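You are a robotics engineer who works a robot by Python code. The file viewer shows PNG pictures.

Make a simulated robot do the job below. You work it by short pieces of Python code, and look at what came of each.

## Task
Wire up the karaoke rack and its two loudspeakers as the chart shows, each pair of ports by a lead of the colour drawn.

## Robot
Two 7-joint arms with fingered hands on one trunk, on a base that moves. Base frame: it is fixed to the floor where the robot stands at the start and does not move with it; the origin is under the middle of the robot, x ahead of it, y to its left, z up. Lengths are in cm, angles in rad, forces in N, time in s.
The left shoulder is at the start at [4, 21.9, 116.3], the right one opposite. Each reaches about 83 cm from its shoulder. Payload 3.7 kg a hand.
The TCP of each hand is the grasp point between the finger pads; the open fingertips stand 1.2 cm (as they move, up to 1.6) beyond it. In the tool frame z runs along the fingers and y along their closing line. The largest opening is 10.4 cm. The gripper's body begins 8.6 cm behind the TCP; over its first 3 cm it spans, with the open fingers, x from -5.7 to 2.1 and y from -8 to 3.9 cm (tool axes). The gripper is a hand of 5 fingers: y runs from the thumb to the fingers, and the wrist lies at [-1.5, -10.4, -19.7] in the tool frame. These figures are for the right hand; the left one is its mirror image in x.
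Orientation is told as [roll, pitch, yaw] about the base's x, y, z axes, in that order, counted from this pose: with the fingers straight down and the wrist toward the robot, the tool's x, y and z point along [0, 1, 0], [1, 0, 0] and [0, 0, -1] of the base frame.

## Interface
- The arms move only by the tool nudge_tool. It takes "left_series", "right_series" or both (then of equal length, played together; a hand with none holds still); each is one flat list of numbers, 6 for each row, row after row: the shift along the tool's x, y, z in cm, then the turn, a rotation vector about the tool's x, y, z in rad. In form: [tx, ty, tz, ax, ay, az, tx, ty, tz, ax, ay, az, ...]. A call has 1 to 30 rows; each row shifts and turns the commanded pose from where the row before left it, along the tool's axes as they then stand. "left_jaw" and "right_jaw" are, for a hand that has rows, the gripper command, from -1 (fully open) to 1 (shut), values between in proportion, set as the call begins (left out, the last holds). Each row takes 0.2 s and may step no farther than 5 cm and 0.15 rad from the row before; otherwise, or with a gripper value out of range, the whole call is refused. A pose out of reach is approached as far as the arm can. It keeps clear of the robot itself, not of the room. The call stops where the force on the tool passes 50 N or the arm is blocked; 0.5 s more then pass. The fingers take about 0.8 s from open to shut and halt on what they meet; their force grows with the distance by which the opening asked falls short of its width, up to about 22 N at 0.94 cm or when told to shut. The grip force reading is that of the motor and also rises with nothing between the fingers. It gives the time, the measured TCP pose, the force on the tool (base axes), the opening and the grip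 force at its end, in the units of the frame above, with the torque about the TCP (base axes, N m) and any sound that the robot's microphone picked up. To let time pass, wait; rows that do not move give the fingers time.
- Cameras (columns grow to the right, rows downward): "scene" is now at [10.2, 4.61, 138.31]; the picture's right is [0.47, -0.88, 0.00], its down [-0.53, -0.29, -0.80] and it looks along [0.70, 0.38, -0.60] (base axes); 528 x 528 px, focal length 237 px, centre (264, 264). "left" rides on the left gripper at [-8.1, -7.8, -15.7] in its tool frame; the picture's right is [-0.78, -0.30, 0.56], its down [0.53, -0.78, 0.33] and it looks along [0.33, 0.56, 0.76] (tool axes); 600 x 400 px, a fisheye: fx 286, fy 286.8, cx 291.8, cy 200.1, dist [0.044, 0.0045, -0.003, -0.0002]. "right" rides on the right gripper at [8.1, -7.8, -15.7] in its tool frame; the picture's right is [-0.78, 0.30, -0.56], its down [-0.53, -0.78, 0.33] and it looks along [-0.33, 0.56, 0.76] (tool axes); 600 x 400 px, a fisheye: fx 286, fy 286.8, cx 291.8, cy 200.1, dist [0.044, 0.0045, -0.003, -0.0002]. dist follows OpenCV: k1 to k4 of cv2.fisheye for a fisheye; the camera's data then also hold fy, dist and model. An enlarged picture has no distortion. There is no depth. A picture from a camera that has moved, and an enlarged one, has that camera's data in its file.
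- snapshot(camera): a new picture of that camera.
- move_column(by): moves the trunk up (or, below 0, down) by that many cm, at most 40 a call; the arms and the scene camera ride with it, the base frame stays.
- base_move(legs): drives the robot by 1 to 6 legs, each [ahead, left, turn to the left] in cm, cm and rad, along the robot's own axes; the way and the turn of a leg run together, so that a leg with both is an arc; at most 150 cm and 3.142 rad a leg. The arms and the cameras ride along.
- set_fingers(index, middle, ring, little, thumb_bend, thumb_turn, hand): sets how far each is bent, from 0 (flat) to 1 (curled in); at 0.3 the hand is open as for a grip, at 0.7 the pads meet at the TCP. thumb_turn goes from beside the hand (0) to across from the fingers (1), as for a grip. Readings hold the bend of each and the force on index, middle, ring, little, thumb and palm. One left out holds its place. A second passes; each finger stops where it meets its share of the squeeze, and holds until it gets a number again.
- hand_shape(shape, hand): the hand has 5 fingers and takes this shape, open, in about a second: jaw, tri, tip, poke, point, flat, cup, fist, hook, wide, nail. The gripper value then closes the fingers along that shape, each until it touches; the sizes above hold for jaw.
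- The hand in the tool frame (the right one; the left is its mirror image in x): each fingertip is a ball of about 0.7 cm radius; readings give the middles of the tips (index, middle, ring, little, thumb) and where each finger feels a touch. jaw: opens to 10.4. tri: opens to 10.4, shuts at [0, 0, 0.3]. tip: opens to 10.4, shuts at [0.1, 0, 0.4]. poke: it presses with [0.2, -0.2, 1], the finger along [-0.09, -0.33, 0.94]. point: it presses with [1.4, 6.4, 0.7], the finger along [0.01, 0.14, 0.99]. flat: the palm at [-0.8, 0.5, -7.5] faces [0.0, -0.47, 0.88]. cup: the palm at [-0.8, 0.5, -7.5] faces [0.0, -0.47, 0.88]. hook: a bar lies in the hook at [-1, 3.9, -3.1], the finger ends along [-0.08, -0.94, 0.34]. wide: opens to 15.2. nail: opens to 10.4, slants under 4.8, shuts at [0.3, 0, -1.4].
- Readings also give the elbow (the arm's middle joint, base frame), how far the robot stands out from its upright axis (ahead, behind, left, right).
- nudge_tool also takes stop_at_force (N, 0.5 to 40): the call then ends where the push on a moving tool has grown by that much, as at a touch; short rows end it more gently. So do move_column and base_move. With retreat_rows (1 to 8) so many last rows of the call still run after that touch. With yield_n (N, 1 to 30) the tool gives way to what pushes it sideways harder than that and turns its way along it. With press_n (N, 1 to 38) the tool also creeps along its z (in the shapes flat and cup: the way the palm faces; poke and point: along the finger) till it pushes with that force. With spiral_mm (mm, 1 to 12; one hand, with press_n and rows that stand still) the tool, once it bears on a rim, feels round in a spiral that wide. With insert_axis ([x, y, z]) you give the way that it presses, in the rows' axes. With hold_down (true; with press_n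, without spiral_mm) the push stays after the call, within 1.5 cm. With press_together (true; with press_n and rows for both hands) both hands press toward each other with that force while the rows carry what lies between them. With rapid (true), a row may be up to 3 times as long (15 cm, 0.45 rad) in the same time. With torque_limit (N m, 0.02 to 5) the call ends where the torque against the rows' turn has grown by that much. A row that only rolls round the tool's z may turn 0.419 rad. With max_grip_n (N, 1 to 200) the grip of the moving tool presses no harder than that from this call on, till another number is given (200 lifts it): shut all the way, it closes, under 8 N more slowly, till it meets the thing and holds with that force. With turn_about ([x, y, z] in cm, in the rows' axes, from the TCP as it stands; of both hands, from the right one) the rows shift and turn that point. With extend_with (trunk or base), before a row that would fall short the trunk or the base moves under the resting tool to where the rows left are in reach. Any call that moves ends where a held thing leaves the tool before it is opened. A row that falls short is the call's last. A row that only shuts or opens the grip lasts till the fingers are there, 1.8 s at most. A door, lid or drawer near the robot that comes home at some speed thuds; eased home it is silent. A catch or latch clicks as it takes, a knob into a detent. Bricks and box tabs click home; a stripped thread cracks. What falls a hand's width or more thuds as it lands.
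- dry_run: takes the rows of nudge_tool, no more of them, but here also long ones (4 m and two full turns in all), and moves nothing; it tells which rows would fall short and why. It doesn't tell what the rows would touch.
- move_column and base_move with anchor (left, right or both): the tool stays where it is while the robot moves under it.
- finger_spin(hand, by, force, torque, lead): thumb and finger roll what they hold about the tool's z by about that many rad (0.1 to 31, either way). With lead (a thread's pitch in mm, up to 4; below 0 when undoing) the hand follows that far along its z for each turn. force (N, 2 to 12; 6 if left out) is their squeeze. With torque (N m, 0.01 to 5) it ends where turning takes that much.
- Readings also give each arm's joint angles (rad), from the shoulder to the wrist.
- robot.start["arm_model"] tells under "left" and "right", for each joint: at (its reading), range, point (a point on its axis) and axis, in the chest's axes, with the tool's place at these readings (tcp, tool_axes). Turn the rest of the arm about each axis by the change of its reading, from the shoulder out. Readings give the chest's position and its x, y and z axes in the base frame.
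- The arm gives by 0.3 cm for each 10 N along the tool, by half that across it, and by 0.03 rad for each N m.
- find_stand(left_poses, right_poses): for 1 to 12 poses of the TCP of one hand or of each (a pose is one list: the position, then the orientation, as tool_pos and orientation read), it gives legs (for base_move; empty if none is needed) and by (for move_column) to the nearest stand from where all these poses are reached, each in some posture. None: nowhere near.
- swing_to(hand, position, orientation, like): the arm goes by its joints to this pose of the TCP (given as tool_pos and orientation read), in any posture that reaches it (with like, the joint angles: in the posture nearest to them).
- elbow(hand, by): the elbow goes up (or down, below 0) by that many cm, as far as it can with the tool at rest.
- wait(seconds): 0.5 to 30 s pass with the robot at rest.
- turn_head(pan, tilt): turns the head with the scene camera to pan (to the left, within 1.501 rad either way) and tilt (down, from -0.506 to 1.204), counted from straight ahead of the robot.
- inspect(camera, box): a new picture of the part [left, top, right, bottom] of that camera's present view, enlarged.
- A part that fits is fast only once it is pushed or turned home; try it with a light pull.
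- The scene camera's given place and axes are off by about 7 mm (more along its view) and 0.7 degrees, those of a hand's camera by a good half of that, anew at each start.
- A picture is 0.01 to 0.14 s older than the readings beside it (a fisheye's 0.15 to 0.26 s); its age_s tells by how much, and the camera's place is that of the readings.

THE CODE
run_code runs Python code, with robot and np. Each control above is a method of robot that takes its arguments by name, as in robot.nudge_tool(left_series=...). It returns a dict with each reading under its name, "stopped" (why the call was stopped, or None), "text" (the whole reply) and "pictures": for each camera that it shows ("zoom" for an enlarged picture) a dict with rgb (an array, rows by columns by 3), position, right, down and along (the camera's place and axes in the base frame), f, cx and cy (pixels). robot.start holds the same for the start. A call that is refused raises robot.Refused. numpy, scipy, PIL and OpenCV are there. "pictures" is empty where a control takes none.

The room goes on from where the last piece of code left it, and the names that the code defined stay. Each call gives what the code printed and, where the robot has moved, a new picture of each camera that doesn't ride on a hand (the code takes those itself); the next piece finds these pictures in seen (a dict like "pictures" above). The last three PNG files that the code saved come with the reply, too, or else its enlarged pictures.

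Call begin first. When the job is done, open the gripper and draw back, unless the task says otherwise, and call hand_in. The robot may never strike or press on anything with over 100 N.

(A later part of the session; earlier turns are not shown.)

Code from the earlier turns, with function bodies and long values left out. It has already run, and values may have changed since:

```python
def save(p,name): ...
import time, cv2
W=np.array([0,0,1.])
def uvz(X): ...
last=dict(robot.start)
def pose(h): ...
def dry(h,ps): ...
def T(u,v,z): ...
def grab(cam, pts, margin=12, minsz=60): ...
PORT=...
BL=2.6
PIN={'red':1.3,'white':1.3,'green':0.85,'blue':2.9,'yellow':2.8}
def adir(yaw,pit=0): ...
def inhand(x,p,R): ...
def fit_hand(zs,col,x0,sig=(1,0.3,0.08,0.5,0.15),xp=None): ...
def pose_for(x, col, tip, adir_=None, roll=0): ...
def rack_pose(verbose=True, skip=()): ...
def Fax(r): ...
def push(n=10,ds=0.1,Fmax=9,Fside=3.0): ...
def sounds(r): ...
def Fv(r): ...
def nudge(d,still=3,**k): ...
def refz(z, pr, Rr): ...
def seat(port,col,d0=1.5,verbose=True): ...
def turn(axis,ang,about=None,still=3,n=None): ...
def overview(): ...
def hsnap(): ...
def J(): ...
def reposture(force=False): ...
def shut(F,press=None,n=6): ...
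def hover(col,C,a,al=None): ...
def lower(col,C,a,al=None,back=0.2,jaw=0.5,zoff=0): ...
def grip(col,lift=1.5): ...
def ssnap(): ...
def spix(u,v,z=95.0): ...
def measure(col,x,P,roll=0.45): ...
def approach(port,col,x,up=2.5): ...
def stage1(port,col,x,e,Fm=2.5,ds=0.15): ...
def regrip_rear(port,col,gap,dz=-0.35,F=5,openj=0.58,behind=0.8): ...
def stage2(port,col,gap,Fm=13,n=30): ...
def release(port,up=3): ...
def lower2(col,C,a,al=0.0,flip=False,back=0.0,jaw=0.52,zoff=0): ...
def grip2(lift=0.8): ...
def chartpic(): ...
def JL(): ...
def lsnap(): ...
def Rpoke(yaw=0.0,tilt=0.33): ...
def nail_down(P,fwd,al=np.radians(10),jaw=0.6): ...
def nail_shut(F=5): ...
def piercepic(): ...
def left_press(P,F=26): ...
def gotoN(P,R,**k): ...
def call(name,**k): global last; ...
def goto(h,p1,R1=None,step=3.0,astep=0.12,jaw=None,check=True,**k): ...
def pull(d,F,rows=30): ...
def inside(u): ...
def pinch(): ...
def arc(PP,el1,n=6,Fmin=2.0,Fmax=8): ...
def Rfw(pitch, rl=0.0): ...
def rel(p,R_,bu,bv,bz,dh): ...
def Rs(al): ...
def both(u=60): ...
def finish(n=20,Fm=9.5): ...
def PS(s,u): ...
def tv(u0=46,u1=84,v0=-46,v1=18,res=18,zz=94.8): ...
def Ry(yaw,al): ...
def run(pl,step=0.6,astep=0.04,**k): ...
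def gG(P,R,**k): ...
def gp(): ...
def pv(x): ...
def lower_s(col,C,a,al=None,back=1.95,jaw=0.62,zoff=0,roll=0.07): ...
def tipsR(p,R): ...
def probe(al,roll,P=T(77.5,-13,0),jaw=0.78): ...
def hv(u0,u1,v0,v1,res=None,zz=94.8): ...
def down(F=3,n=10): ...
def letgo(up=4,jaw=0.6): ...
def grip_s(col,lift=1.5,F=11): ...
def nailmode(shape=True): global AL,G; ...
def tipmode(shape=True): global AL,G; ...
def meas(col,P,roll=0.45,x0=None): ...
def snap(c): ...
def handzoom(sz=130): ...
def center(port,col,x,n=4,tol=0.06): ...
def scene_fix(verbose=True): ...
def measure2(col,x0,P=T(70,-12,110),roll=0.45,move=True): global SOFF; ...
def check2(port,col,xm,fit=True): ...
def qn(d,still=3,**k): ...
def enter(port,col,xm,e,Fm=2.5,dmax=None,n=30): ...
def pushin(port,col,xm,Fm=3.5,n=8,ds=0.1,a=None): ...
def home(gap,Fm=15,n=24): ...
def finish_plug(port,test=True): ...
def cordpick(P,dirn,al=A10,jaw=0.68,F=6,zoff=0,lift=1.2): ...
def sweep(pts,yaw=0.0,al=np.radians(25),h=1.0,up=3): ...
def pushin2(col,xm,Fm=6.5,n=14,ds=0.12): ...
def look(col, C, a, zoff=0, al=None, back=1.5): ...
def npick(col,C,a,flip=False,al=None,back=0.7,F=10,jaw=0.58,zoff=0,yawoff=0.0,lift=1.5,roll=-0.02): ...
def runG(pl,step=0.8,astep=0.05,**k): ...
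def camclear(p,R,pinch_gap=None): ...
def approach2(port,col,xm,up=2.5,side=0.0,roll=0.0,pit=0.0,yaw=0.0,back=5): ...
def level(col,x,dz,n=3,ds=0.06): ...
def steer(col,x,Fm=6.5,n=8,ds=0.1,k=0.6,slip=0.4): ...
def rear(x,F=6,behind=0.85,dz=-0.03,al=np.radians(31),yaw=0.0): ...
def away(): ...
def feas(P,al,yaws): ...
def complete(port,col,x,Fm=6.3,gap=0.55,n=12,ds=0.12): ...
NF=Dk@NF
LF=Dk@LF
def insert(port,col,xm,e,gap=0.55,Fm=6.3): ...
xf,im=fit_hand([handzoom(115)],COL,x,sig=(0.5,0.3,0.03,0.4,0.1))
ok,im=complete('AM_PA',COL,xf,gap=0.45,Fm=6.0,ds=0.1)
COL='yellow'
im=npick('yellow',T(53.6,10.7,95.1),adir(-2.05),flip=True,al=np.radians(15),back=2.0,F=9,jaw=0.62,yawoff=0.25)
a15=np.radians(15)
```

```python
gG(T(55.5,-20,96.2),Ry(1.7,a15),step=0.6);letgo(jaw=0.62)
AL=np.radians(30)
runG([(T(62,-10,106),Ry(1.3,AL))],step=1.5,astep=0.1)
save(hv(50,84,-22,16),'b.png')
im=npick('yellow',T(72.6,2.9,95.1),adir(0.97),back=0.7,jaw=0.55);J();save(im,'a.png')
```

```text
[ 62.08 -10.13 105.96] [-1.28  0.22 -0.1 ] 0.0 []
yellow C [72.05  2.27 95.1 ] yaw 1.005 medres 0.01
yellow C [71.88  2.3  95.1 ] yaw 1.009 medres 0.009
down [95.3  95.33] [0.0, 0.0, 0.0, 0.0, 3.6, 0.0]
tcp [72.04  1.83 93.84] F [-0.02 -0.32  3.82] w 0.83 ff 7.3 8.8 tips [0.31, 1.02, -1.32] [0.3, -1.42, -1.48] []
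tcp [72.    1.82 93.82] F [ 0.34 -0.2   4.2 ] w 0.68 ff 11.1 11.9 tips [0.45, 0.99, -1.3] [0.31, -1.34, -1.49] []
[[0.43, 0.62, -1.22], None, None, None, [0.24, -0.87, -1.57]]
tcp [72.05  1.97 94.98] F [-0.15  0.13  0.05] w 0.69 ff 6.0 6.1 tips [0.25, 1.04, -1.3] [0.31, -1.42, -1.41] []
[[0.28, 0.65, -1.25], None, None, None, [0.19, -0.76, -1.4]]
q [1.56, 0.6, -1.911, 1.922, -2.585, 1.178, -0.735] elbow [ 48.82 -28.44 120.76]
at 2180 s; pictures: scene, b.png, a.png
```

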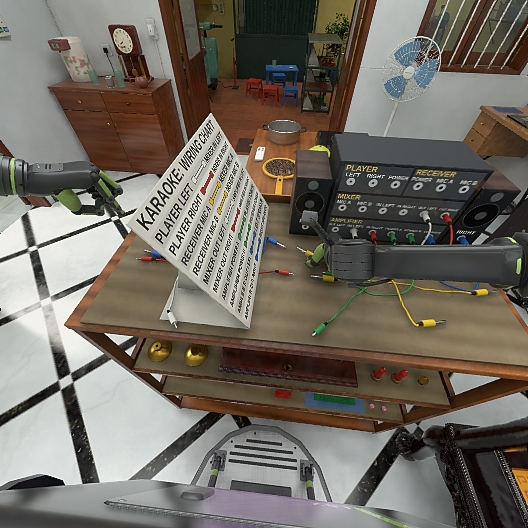

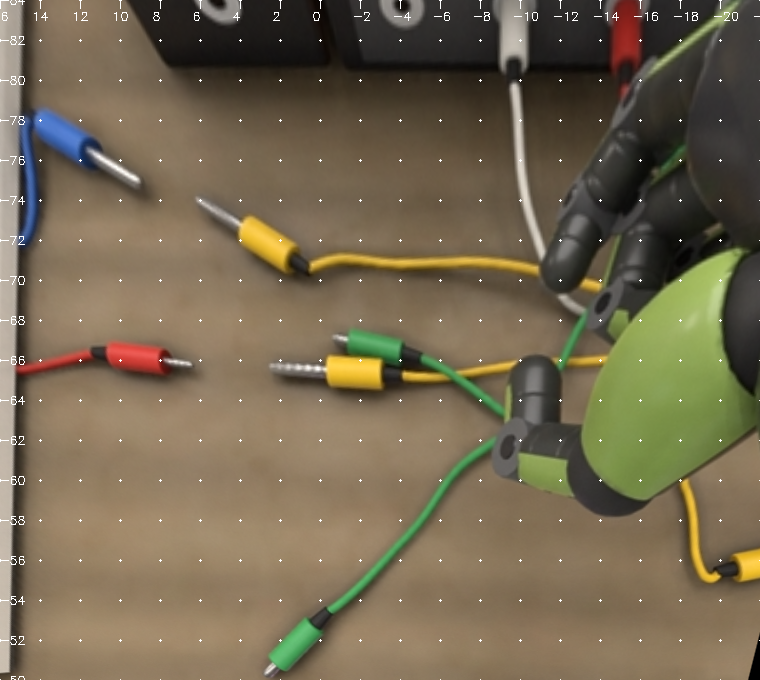

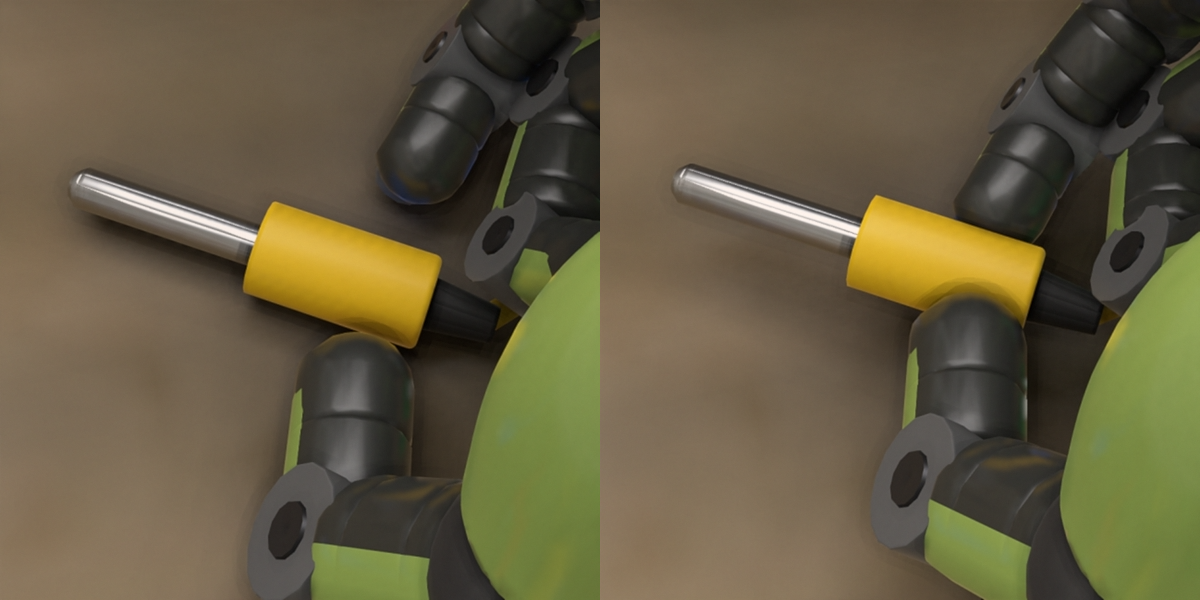

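```python
_rp=rack_pose
def rack_pose(verbose=True,skip=None): return _rp(verbose,SKIP if skip is None else skip)
SKIP=('SP_L',)
runG([(T(71,1,103),Ry(1.0,AL))])
x,im2=measure2(COL,np.array([0.7,0,-0.15,0.0,0]),P=T(69,-4,110));xm=x.copy()
x,e=approach2('MX_B',COL,xm,up=1.5,back=3)
xf,im=fit_hand([handzoom(150)],COL,x,sig=(0.5,0.3,0.05,0.4,0.15))
save(np.hstack([im2,im]),'a.png')
```

```text
[ 70.95   1.27 102.88] [ 0.02 -0.73 -0.8 ] 5.9 []
tcp [ 68.85  -3.81 108.86] F [-0.06 -0.05 -0.16] w 0.75 ff 5.6 5.7 tips [0.25, 1.04, -1.3] [0.2, -1.3, -1.44] []
rings ['PL_L', 'PL_R', 'PL_P', 'RC_P', 'RC_A', 'RC_B', 'MX_A', 'MX_B', 'MX_IL', 'MX_IR', 'AM_OL'] shift [-0.07  0.02 -0.04] rot [-0.0008, -0.0018, 0.0001] res 0.004
scene rings 5 shift [-0.08  0.1   0.02] rot [-0.0012, 0.0006, -0.0006] res 0.005
in hand [0.603, -0.014, -0.199, 0.0, -0.048, -0.0, -0.0]
in hand [0.605, 0.003, -0.164, 0.019, -0.014, 0.0, 0.0, -0.044, -0.087]
in hand [0.59, -0.029, -0.226, 0.016, -0.029, 0.0, 0.0, -0.037, -0.017]
camera to face with pin 60% in: 3.86
tip-port [-0.43  0.12 -0.09] dir [0.01 0.  ] dx [0.04 0.06 0.01]
tip-port [-0.39  0.04 -0.07] dir [0.01 0.  ] dx [0.04 0.06 0.01]
tip-port [-0.44  0.02  0.01] dir [0.01 0.  ] dx [0.04 0.06 0.01]
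q [1.805, 0.429, -1.953, 1.614, -2.058, 1.737, -0.195] elbow [ 50.52 -23.66 127.85]
tcp [ 76.14  -9.97 103.97] F [ 0.02  0.13 -0.05] w 0.65 ff 4.8 5.0 tips [0.25, 1.04, -1.3] [0.26, -1.39, -1.41] []
in hand [0.642, 0.034, -0.216, 0.036, -0.011, 0.0, -0.0]
at 2196 s; pictures: scene, a.png
```

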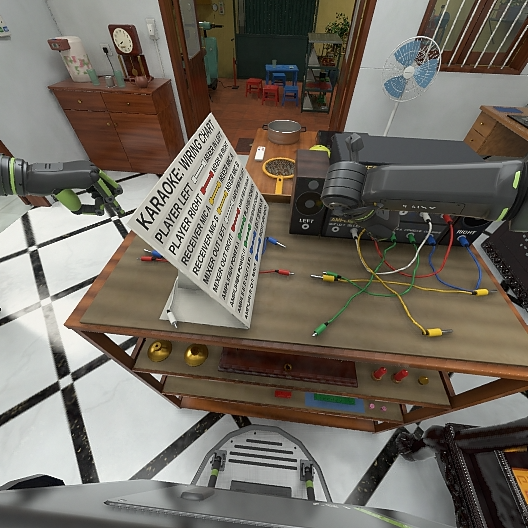

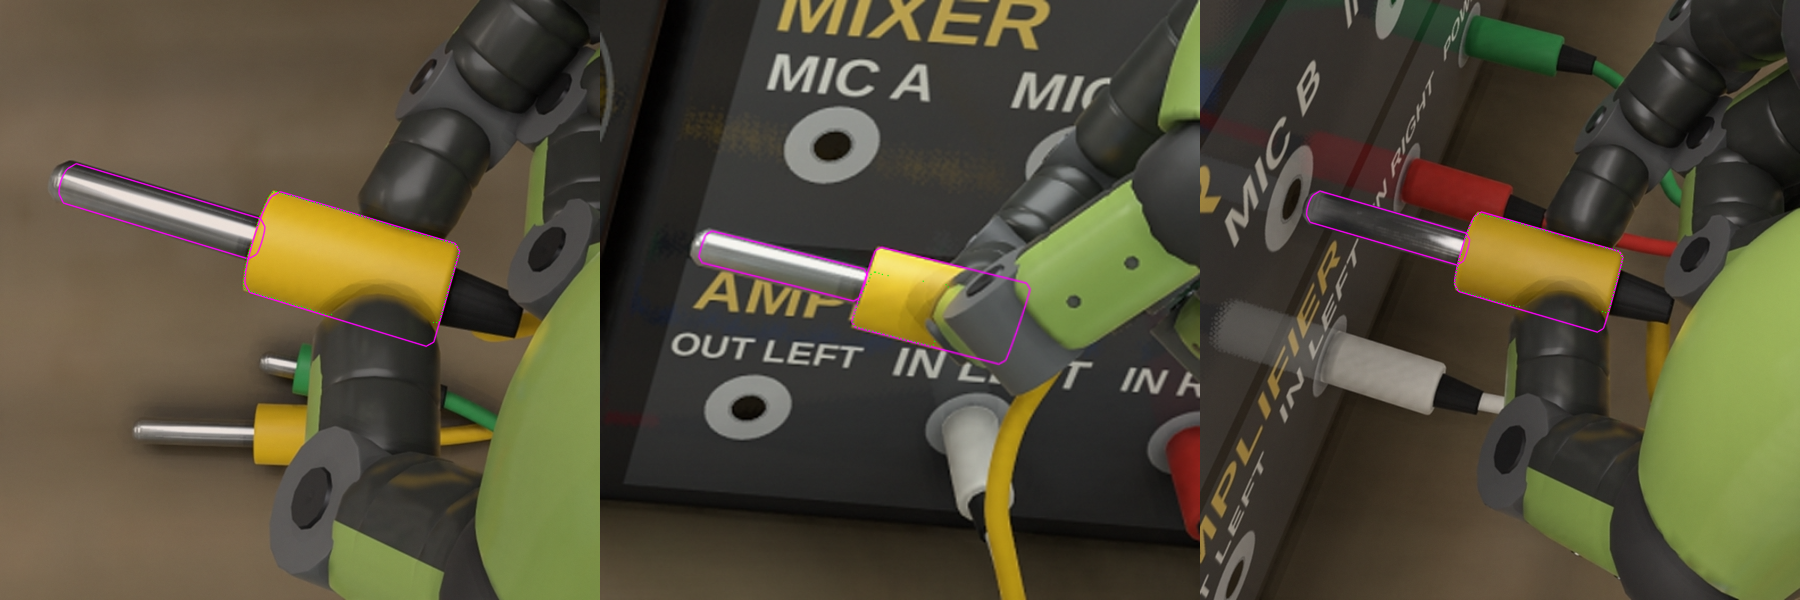

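```python
PIN['yellow']=2.92
def enter(port,col,xm,e,Fm=2.5,dmax=None,n=30):
    dmax=PIN[col] if dmax is None else dmax
    for i in range(n):
        F=Fv(last)
        lat=-e[1:]*0.6 if e[0]<0.1 else np.clip(F[1:]*0.05,-.08,.08)
        r=qn([min(0.25,max(0.1,-e[0]-0.15)) if e[0]<0.2 else (0.13 if e[0]<0.5 or PIN[col]<2 else 0.22),lat[0],lat[1]]);F=Fv(r)
        print('F',F,'w',r['right_gripper_width'],r['right_finger forces'][0],sounds(r),end=' ')
        if r['stopped']: break
        x,e,a=check2(port,col,xm)
        if F[0]<-(1.0 if e[0]<0.2 else Fm) or e[0]>dmax or sounds(r): break
    return x,e
x,e,a=check2('MX_B',COL,xm)
x,e=enter('MX_B',COL,xm,e,Fm=2.2)
xf,im=fit_hand([handzoom(130)],COL,x,sig=(0.5,0.3,0.03,0.4,0.1));save(im,'a.png')
```

```text
tip-port [-0.33  0.02  0.01] dir [0.01 0.  ] dx [0.04 0.06 0.01]
F [ 0.   -0.02 -0.51] w 0.66 4.9 [] tip-port [-0.09 -0.36 -0.08] dir [-0.05  0.  ] dx [ 0.11  0.01 -0.05]
F [-0.12 -0.03  0.03] w 0.66 5.2 [] tip-port [ 0.03 -0.09 -0.07] dir [-0.04  0.  ] dx [ 0.1   0.01 -0.04]
F [ 0.03 -0.41 -0.34] w 0.66 5.2 [] tip-port [0.14 0.05 0.05] dir [-0.04  0.  ] dx [ 0.09  0.01 -0.03]
F [-0.2  -0.13 -0.21] w 0.66 5.6 [] tip-port [0.25 0.07 0.15] dir [-0.01  0.  ] dx [ 0.06  0.02 -0.01]
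F [-0.14 -0.31 -0.17] w 0.66 5.6 [] tip-port [0.37 0.08 0.16] dir [-0.01  0.  ] dx [ 0.04  0.03 -0.  ]
F [-0.04 -0.55 -0.26] w 0.66 5.7 [] tip-port [0.38 0.08 0.15] dir [-0.03 -0.  ] dx [ 0.04  0.01 -0.02]
F [-0.03 -0.34 -0.27] w 0.66 5.6 [] tip-port [0.45 0.03 0.04] dir [-0.02 -0.  ] dx [ 0.04  0.02 -0.02]
F [-0.17 -0.1  -0.18] w 0.66 5.7 [] tip-port [0.62 0.02 0.04] dir [-0.02 -0.  ] dx [ 0.04  0.02 -0.02]
F [-0.14 -0.27 -0.13] w 0.66 5.6 [] tip-port [0.81 0.07 0.14] dir [-0. -0.] dx [ 0.04  0.03 -0.  ]
F [-2.   -0.51 -0.12] w 0.69 9.2 [] tip-port [0.99 0.1  0.19] dir [0. 0.] dx [-0.02  0.04  0.  ]
F [-3.83 -0.69 -0.04] w 0.69 9.6 [] tip-port [1.36 0.09 0.11] dir [0.01 0.  ] dx [-0.03  0.04  0.01]
in hand [0.565, 0.004, -0.223, 0.03, -0.026, 0.0, -0.0]
at 2206 s; pictures: scene, a.png
```

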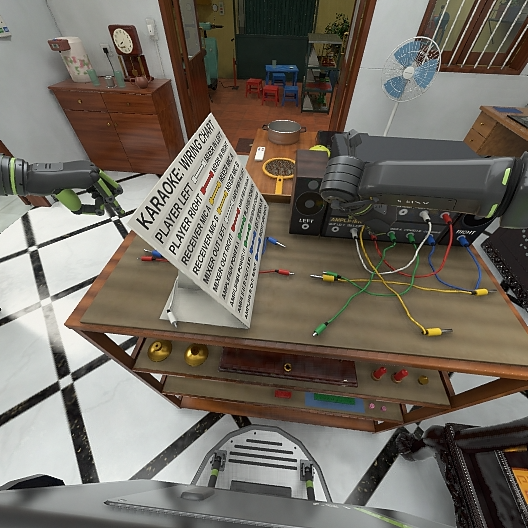

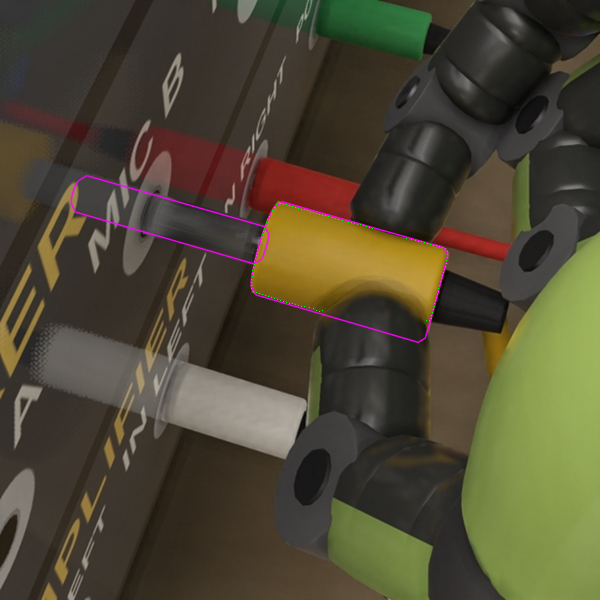

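```python
ok,im=complete('MX_B',COL,xf,gap=1.3,Fm=6.0,ds=0.18,n=8);save(im,'a.png')
if ok: 
    qn([-0.5,0,2],still=0);away();save(tv(),'b.png')
```

```text
F [-3.78 -0.76 -0.39] w 0.69 9.6 [] [ 0.54  0.   -0.22  0.03 -0.03] dir [0.01 0.  ] cam 4.1
F [-3.65 -1.17 -0.42] w 0.69 10.1 [] [ 0.55  0.01 -0.22  0.03 -0.03] dir [0.01 0.  ] cam 4.0
F [-3.5  -1.1  -0.22] w 0.72 10.9 [] [ 0.57 -0.03 -0.21  0.01 -0.01] dir [-0.01  0.02] cam 3.8
F [-6.12 -1.91 -1.12] w 0.72 11.4 [] [ 0.53 -0.03 -0.22  0.02 -0.02] dir [0.   0.01] cam 3.6
tcp [ 76.73  -9.92 103.6 ] F [-0.38 -0.27  0.13] w 0.2 ff 2.9 2.0 tips [0.35, 0.38, -1.36] [0.3, -1.23, -1.5] []
[[0.35, 0.03, -1.34], None, None, None, [0.33, -0.6, -1.41]]
0.02 F [-3.24 -0.48  0.05] w 0.13 6.7 4.4 []
0.13 F [-6.19 -0.83 -0.2 ] w 0.09 9.4 4.3 []
0.03 F [-7.44 -0.39  0.18] w 0.1 10.6 4.6 []
0.07 F [-8.74 -0.54  0.39] w 0.1 11.6 4.8 []
0.29 F [-10.06  -0.51   0.22] w 0.11 12.7 4.9 []
0.45 F [-7.7  -0.2   0.11] w 0.11 10.5 4.9 []
0.73 F [-8.15 -0.64  0.09] w 0.11 11.0 4.9 []
0.83 F [-7.81 -0.2   0.1 ] w 0.11 11.0 5.0 []
0.95 F [-7.53 -0.02  0.  ] w 0.11 11.2 5.0 []
1.1 F [-8.43  0.04 -0.86] w 0.09 11.4 5.1 []
1.32 F [-9.2  -0.49 -0.1 ] w 0.1 12.5 5.3 ['heard: snap']
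home F [-11.78  -0.44   0.27] []
pull [2.77 0.77 1.93] []
at 2240 s; pictures: scene, a.png, b.png
```

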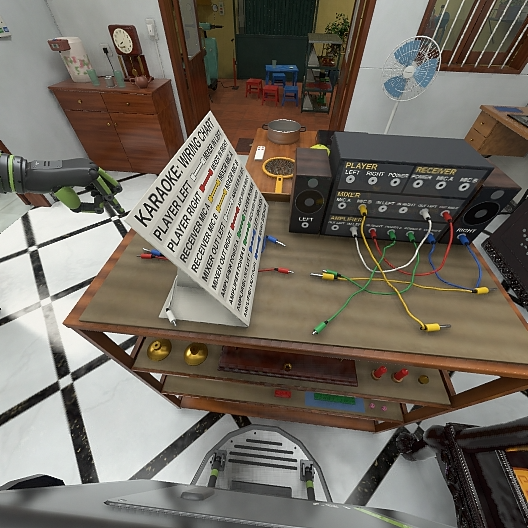

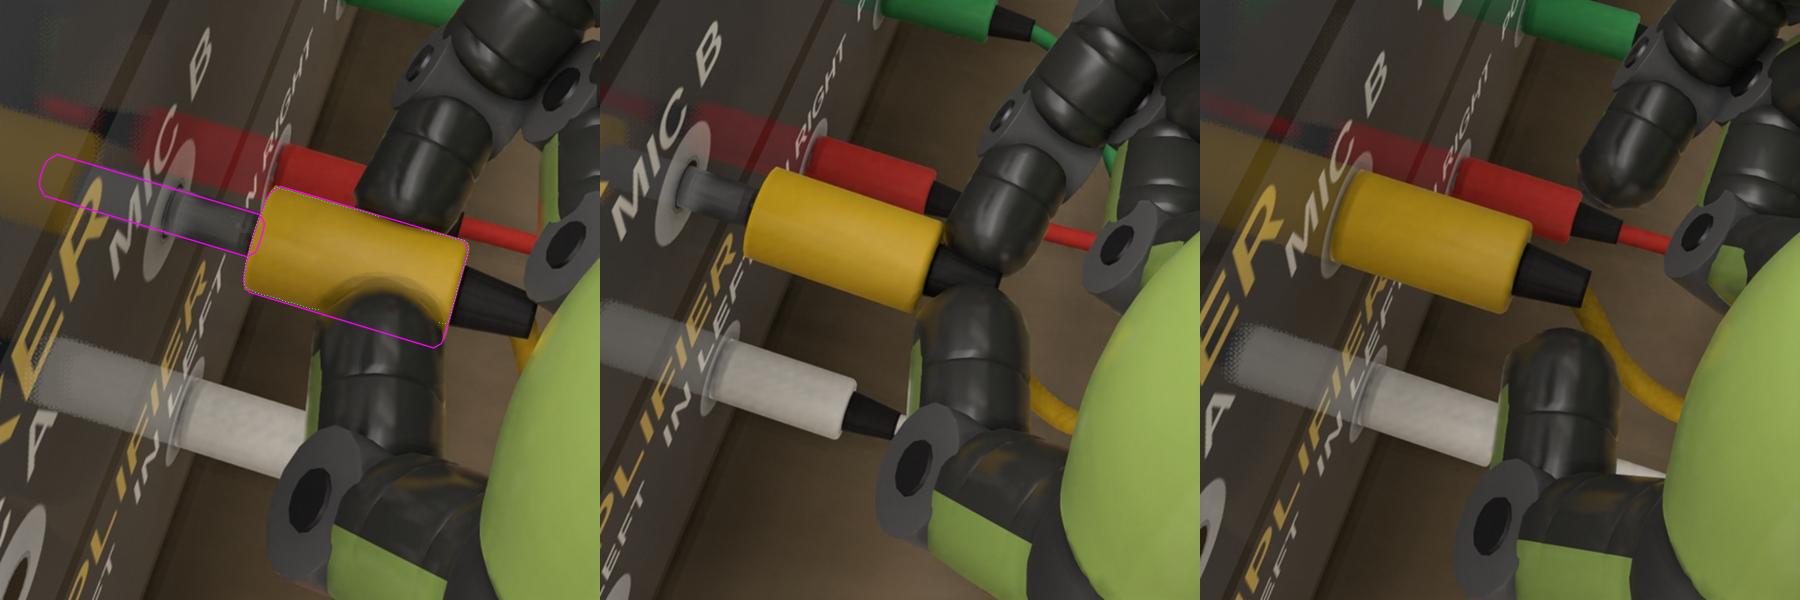

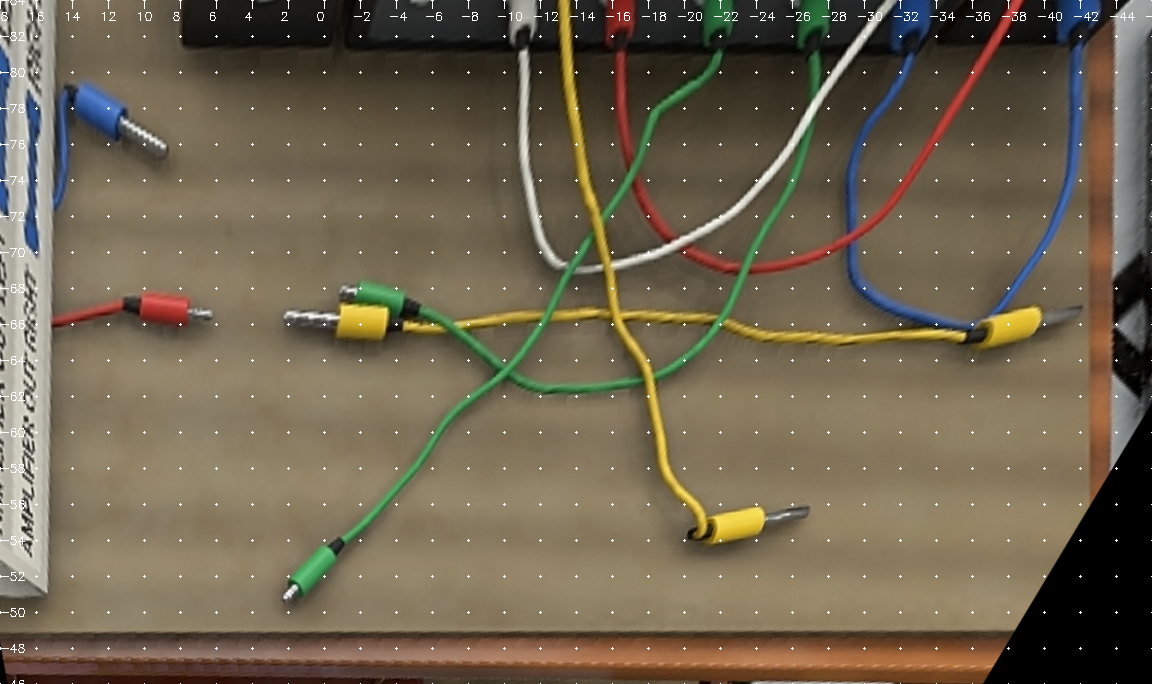

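```python
runG([(T(60,-28,110),Ry(0.0,AL-0.1)),(T(57,-24,105),Ry(-1.2,AL-0.05))],step=1.5,astep=0.1)
im=npick('yellow',T(54.5,-22.7,95.1),adir(-1.3),back=0.45,jaw=0.55,yawoff=-0.05);J();save(im,'a.png')
```

```text
[ 59.95 -28.35 110.16] [ 0.83  0.82 -0.4 ] 0.0 []
[ 57.09 -23.94 104.92] [ 0.56  0.17 -0.7 ] 0.0 []
yellow C [ 54.45 -22.49  95.1 ] yaw -1.372 medres 0.013
yellow C [ 54.52 -22.47  95.1 ] yaw -1.363 medres 0.015
down [95.29 95.38] [0.0, 0.0, 0.0, 0.1, 2.7, 0.0]
tcp [ 54.19 -22.32  93.91] F [1.88 0.39 4.16] w 0.91 ff 5.1 9.4 tips [0.39, 1.15, -1.49] [0.34, -1.39, -1.51] []
tcp [ 54.2  -22.34  93.88] F [1.31 0.17 3.54] w 0.83 ff 10.5 12.9 tips [0.5, 0.96, -1.43] [0.23, -1.28, -1.57] []
[[0.41, 0.66, -1.44], None, None, None, [0.22, -1.01, -1.36]]
tcp [ 54.13 -22.38  95.08] F [-0.05  0.33 -0.01] w 0.82 ff 5.6 5.6 tips [0.28, 1.07, -1.28] [0.34, -1.28, -1.53] []
[[0.34, 0.66, -1.51], None, None, None, [0.21, -0.82, -1.62]]
q [1.827, 0.623, -2.269, 1.728, -1.232, 1.812, 0.97] elbow [ 47.61 -29.66 126.5 ]
at 2261 s; pictures: scene, a.png
```

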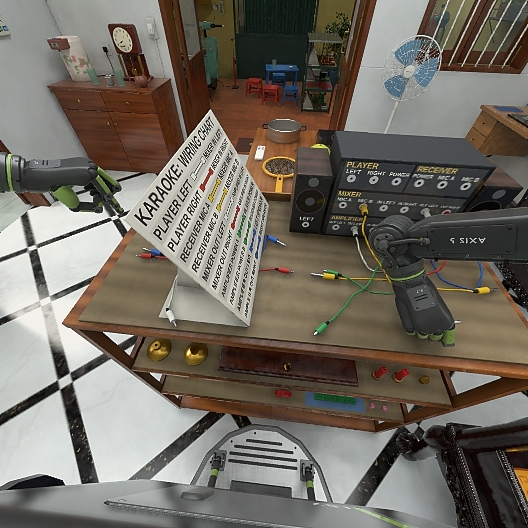

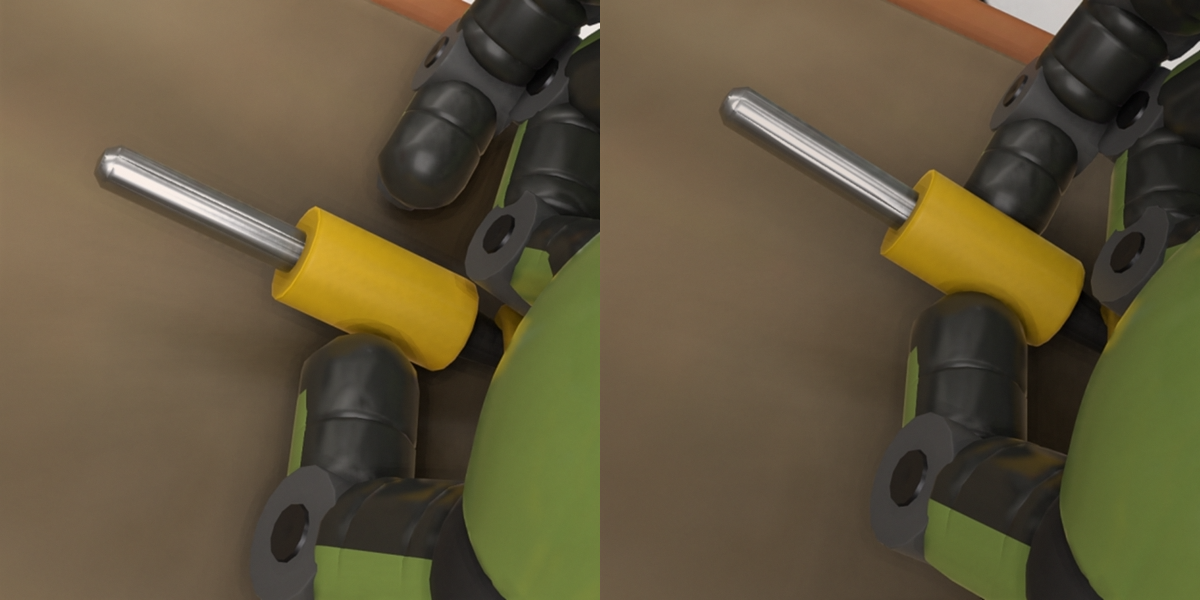

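```python
runG([(T(57,-23,102),Ry(-1.1,AL-0.1)),(T(61,-24,107),Ry(-0.4,AL-0.1)),(T(66,-24,111),Ry(0.4,AL))],astep=0.06)
x,im2=measure2(COL,np.array([0.2,0,0.1,-0.1,0.3]),P=T(69,-22,113));xm=x.copy();save(im2,'a.png')
```

```text
[ 56.93 -23.11 101.87] [ 0.34 -0.29 -0.3 ] 5.5 []
[ 61.27 -23.79 106.91] [-0.17 -0.68 -0.4 ] 5.5 []
[ 65.6  -24.07 111.21] [-0.27  0.17 -0.8 ] 5.4 []
tcp [ 69.11 -21.41 111.53] F [-0.48  0.    0.05] w 0.82 ff 5.4 5.3 tips [0.28, 1.07, -1.28] [0.34, -1.28, -1.53] []
rings ['PL_L', 'PL_R', 'PL_P', 'RC_P', 'RC_A', 'RC_B', 'MX_A', 'MX_IL', 'MX_IR'] shift [-0.2   0.09  0.14] rot [-0.0, -0.0005, 0.0004] res 0.004
scene rings 10 shift [-0.14  0.11  0.01] rot [-0.0015, 0.0009, -0.0009] res 0.004
in hand [0.135, -0.077, 0.327, -0.067, 0.352, -0.0, 0.0]
in hand [0.123, -0.151, 0.186, -0.041, 0.401, -0.0, -0.0, -0.036, 0.056]
in hand [0.127, -0.122, 0.241, -0.039, 0.404, -0.0, -0.0, -0.001, 0.001]
at 2273 s; pictures: scene, a.png
```

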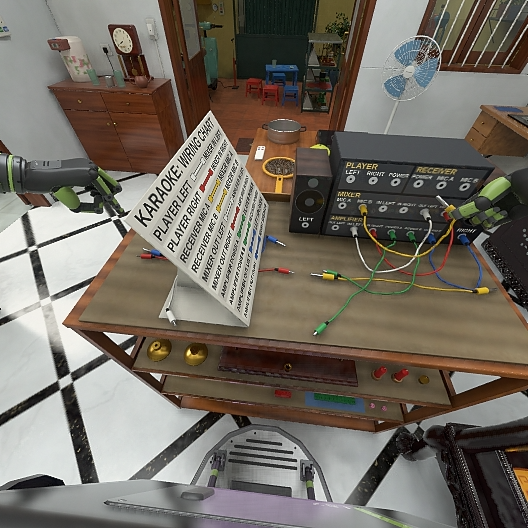

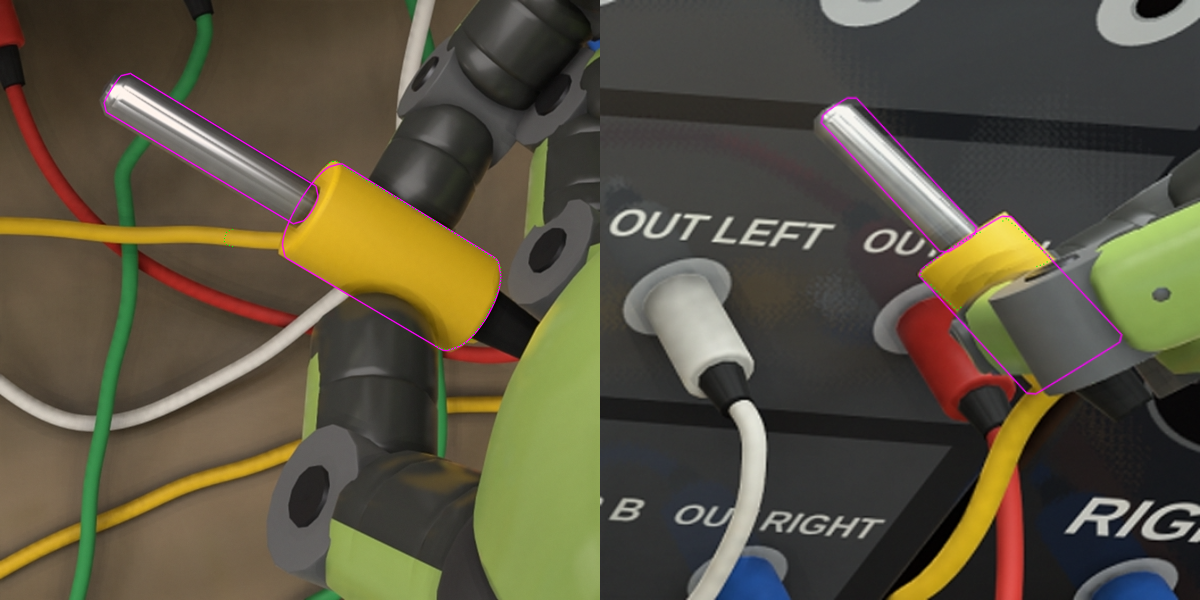

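```python
port='RC_B';dn=NF+0.04*W;dn/=np.linalg.norm(dn)
p1,R=pose_for(xm,COL,PORT[port]-NF*7+1*W,dn);p2,R=pose_for(xm,COL,PORT[port]-NF*5.5,dn)
print(camclear(p2,R),uvz(p2));print(dry('right',[(p1,R),(p2,R),(p2+NF*8.5,R)])['text'][:300])
goto('right',p1,R,step=1.2,astep=0.07);goto('right',p2,R,step=0.5);call('wait',seconds=0.5);rack_pose()
for i in range(3):
    x,e,a=check2(port,COL,xm)
    qn([0.35,-e[1]*0.7,-e[2]*0.7])
x,e,a=check2(port,COL,xm);rack_pose();J()
save(np.hstack([cv2.resize(hsnap()['rgb'],(900,600)),cv2.resize(grab('scene',[PORT[port],gp()],margin=15)['rgb'],(600,600))]),'a.png')
```

```text
4.852353212757544 [ 70.53 -29.69 110.69]
every row is in reach
right fingertips at the last pose, as now bent (base frame): [[84.3, -9.5, 112.1], [82.1, -8.7, 116.3], [80.4, -9.0, 116.7], [79.3, -9.2, 117.0], [83.6, -7.2, 112.3]]
rings ['RC_P', 'RC_A', 'RC_B', 'MX_IL', 'MX_IR'] shift [-0.21  0.05  0.17] rot [0.0016, -0.0011, -0.0005] res 0.006
tip-port [-5.61  0.2   0.42] dir [0.01 0.04] dx [0.   0.01 0.01]
tip-port [-5.36 -0.02  0.04] dir [0.01 0.04] dx [0.   0.01 0.01]
tip-port [-4.66  0.07 -0.11] dir [0.01 0.04] dx [0.   0.01 0.01]
tip-port [-4.6  -0.2  -0.04] dir [0.01 0.04] dx [0.   0.01 0.01]
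rings ['RC_B'] shift [-0.19 -0.03 -0.01] rot [0.0001, -0.0001, -0.0002] res 0.003
q [2.194, 0.799, -2.229, 1.546, -1.758, 1.644, -0.949] elbow [ 40.8  -33.65 133.73]
at 2281 s; pictures: scene, a.png
```

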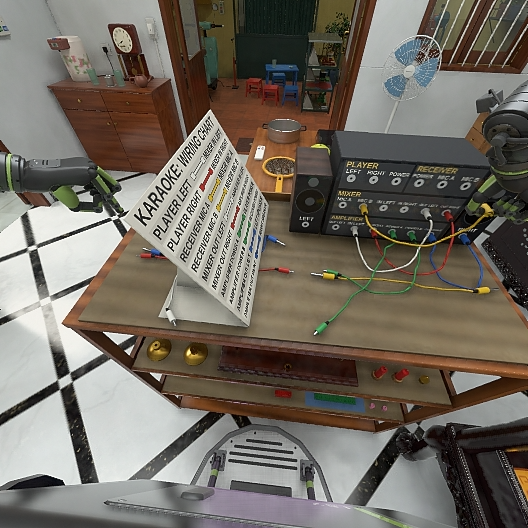

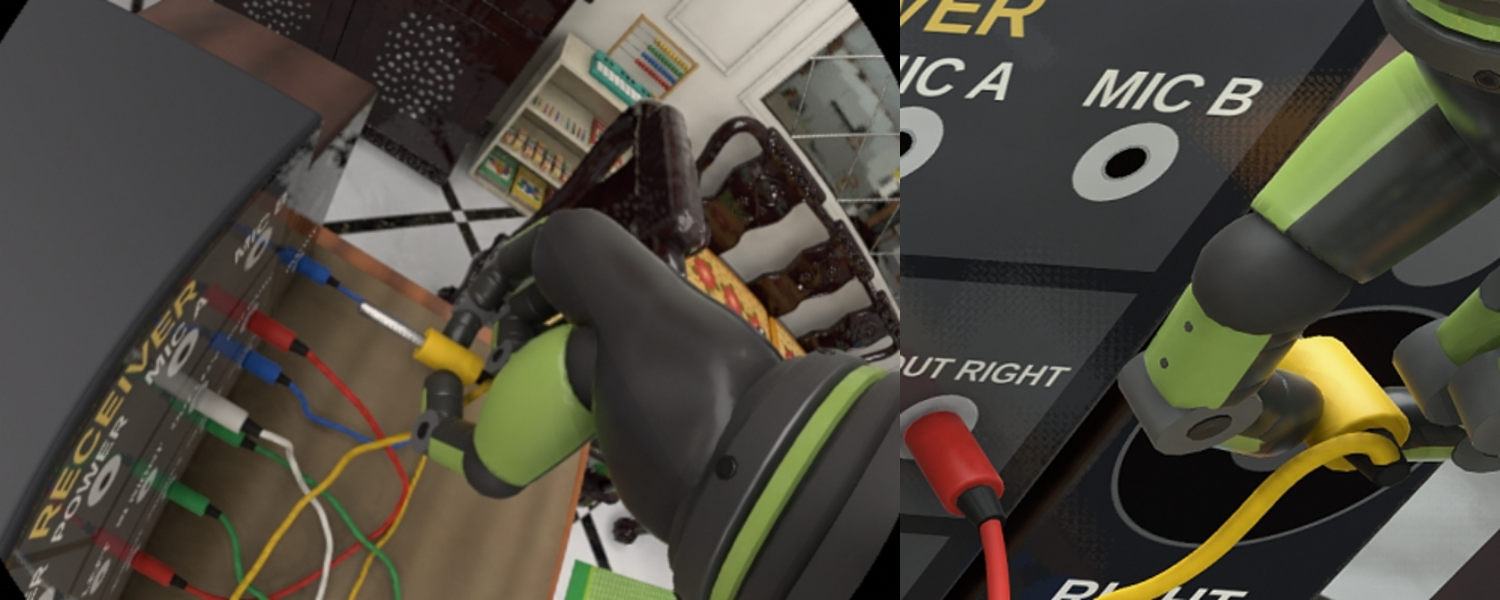

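```python
def tipest(port,col,x):
    p,R=pose('right');C,a=inhand(x,p,R);d=C+a*(BL/2+PIN[col])-PORT[port];return np.array([d@NF,d@LF,d[2]])
qn([3.9,0.05,-0.04]);E=[]
for i in range(16):
    r=qn([0.13 if i<9 else 0.2,0,0]);F=Fv(r);E.append(tipest(port,COL,x));print(E[-1],'F',F,r['right_gripper_width'],sounds(r))
    if r['stopped'] or F[0]<-1.3 or np.hypot(*F[1:])>1.3: break
save(np.hstack([handzoom(150)['rgb'],cv2.resize(grab('scene',[PORT[port],gp()],margin=15)['rgb'],(600,600))]),'a.png')
```

```text
[-0.49 -0.06 -0.26] F [ 0.2  -0.11 -0.14] 0.82 []
[-0.36 -0.15 -0.22] F [0.17 0.08 0.36] 0.82 []
[-0.18 -0.05 -0.36] F [-0.16  0.35 -0.26] 0.82 []
[-0.03  0.01 -0.23] F [ 0.31 -0.21 -0.11] 0.82 []
[-0.02 -0.04 -0.08] F [-0.31 -0.09 -0.36] 0.82 []
[ 0.32 -0.17 -0.17] F [-0.02  0.17 -0.17] 0.82 []
[ 0.43  0.05 -0.15] F [0.07 0.29 0.08] 0.82 []
[ 0.58 -0.05 -0.09] F [-0.11  0.36 -0.29] 0.82 []
[ 0.63 -0.07 -0.08] F [-0.06  0.01  0.24] 0.79 []
[ 0.86 -0.14 -0.08] F [0.16 0.23 0.1 ] 0.78 []
[ 0.99 -0.13 -0.1 ] F [-0.87  0.02 -0.13] 0.78 []
[ 1.23 -0.16 -0.07] F [-2.89  0.03 -0.5 ] 0.78 []
at 2295 s; pictures: scene, a.png
```

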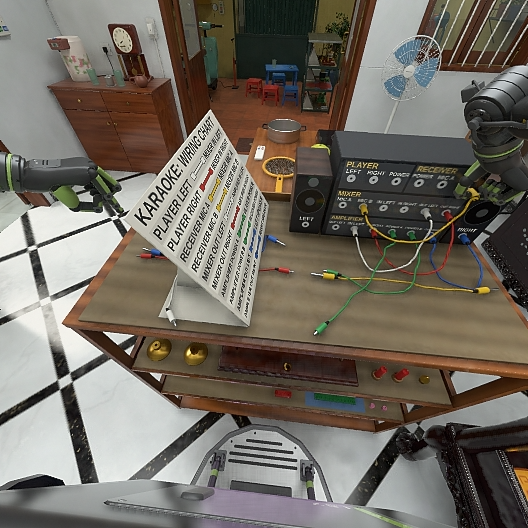

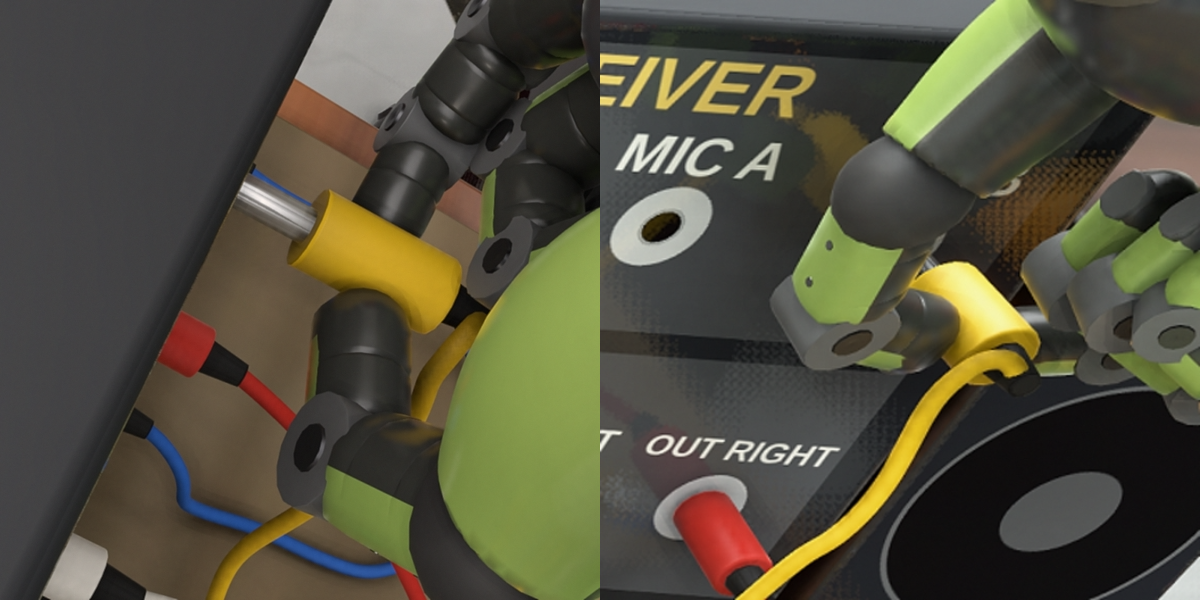

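```python
import inspect as _ins
ok,im=complete('RC_B',COL,xm,gap=1.3,Fm=6.0,ds=0.18,n=8)
from PIL import Image
Image.fromarray(im).save('c.png');print(ok)
```

```text
F [-3.55 -0.29 -0.4 ] w 0.78 8.7 [] [ 0.03 -0.12  0.2  -0.01  0.36] dir [ 0.03 -0.01] cam -1.9
F [-2.38 -0.48 -0.31] w 0.78 9.0 [] [ 0.05 -0.12  0.21 -0.04  0.36] dir [ 0.   -0.01] cam -2.3
F [-3.27  0.21 -0.48] w 0.78 8.6 [] [ 0.03 -0.11  0.2  -0.02  0.35] dir [ 0.02 -0.02] cam -2.4
F [-2.69 -0.43 -0.15] w 0.78 8.8 [] [ 0.03 -0.13  0.2  -0.04  0.36] dir [ 0. -0.] cam -2.6
F [-4.85 -0.19 -0.37] w 0.78 9.0 [] [ 0.   -0.13  0.19 -0.04  0.36] dir [0. 0.] cam -2.6
F [-6.3  -0.22 -0.17] w 0.78 8.4 [] [ 0.   -0.13  0.18 -0.05  0.37] dir [-0.    0.01] cam -2.9
tcp [ 76.46 -29.97 110.7 ] F [-0.36 -0.22 -0.14] w 0.05 ff 4.4 4.1 tips [0.52, 0.39, -1.36] [0.28, -1.21, -1.53] []
[[0.51, -0.11, -1.28], None, None, None, [0.37, -0.77, -1.49]]
-0.03 F [-2.95 -0.59  0.18] w 0.04 6.5 6.1 []
0.13 F [-6.07 -0.53 -0.05] w 0.05 7.3 6.9 []
0.2 F [-7.72 -0.47 -0.18] w 0.05 7.5 7.1 []
0.35 F [-9.7   0.01  0.19] w 0.04 7.9 7.7 []
0.57 F [-9.48  0.02 -0.05] w 0.04 7.7 7.7 []
0.58 F [-9.31  0.65  0.55] w 0.05 7.6 8.1 []
0.96 F [-8.97  0.14  0.03] w 0.05 7.8 7.8 []
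1.02 F [-7.79 -0.37  0.42] w 0.05 7.9 7.5 []
1.08 F [-8.47  0.3   0.43] w 0.05 7.7 7.8 []
1.27 F [-8.73  0.5   0.36] w 0.05 7.6 8.2 ['heard: snap']
home F [-9.01  0.6   0.25] []
pull [ 2.94 -0.29  0.23] []
True
at 2325 s; pictures: scene, c.png
```

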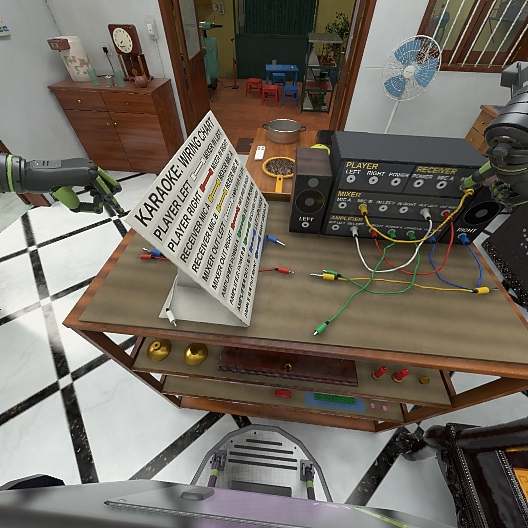

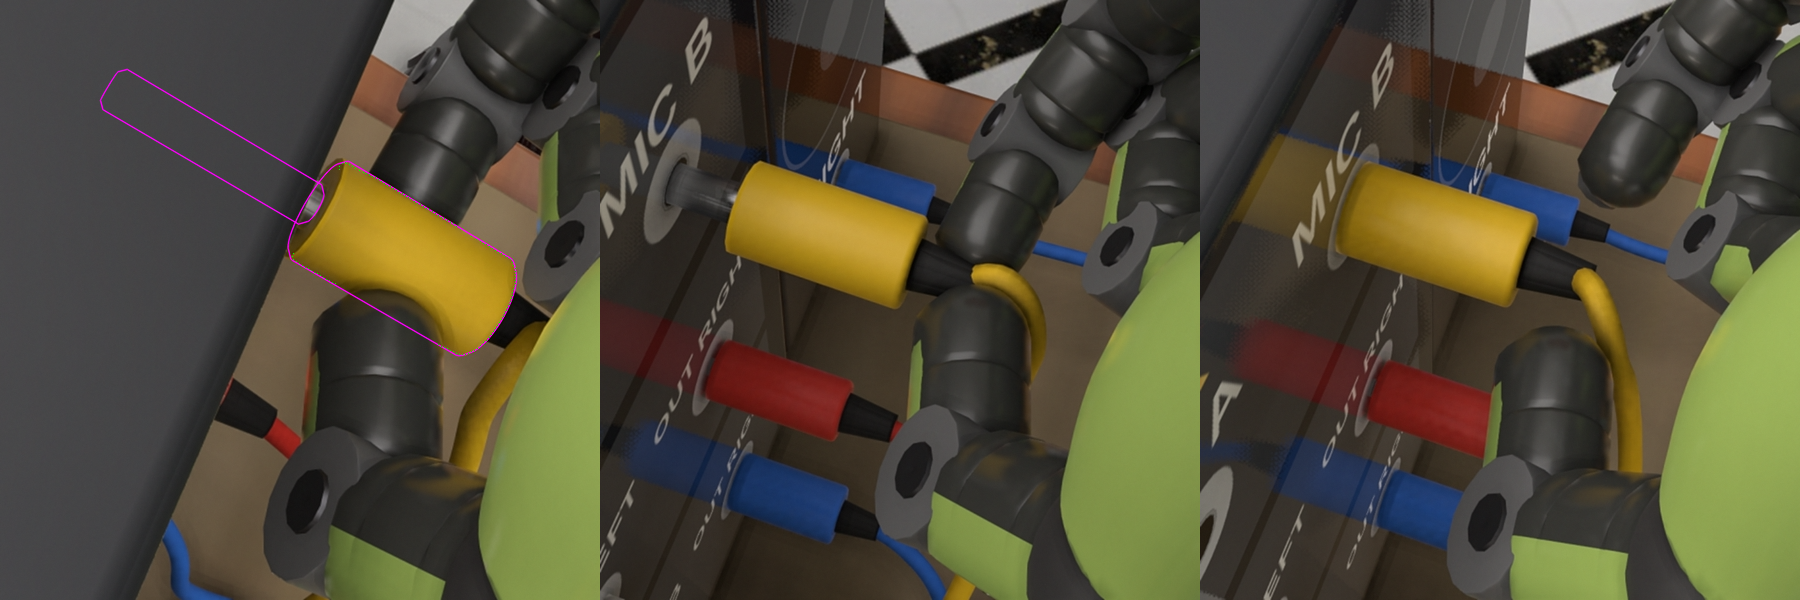

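```python
qn([-0.5,0,2]);away();tv()
```

```text
at 2331 s; pictures: scene, 5430_zoom.png
```

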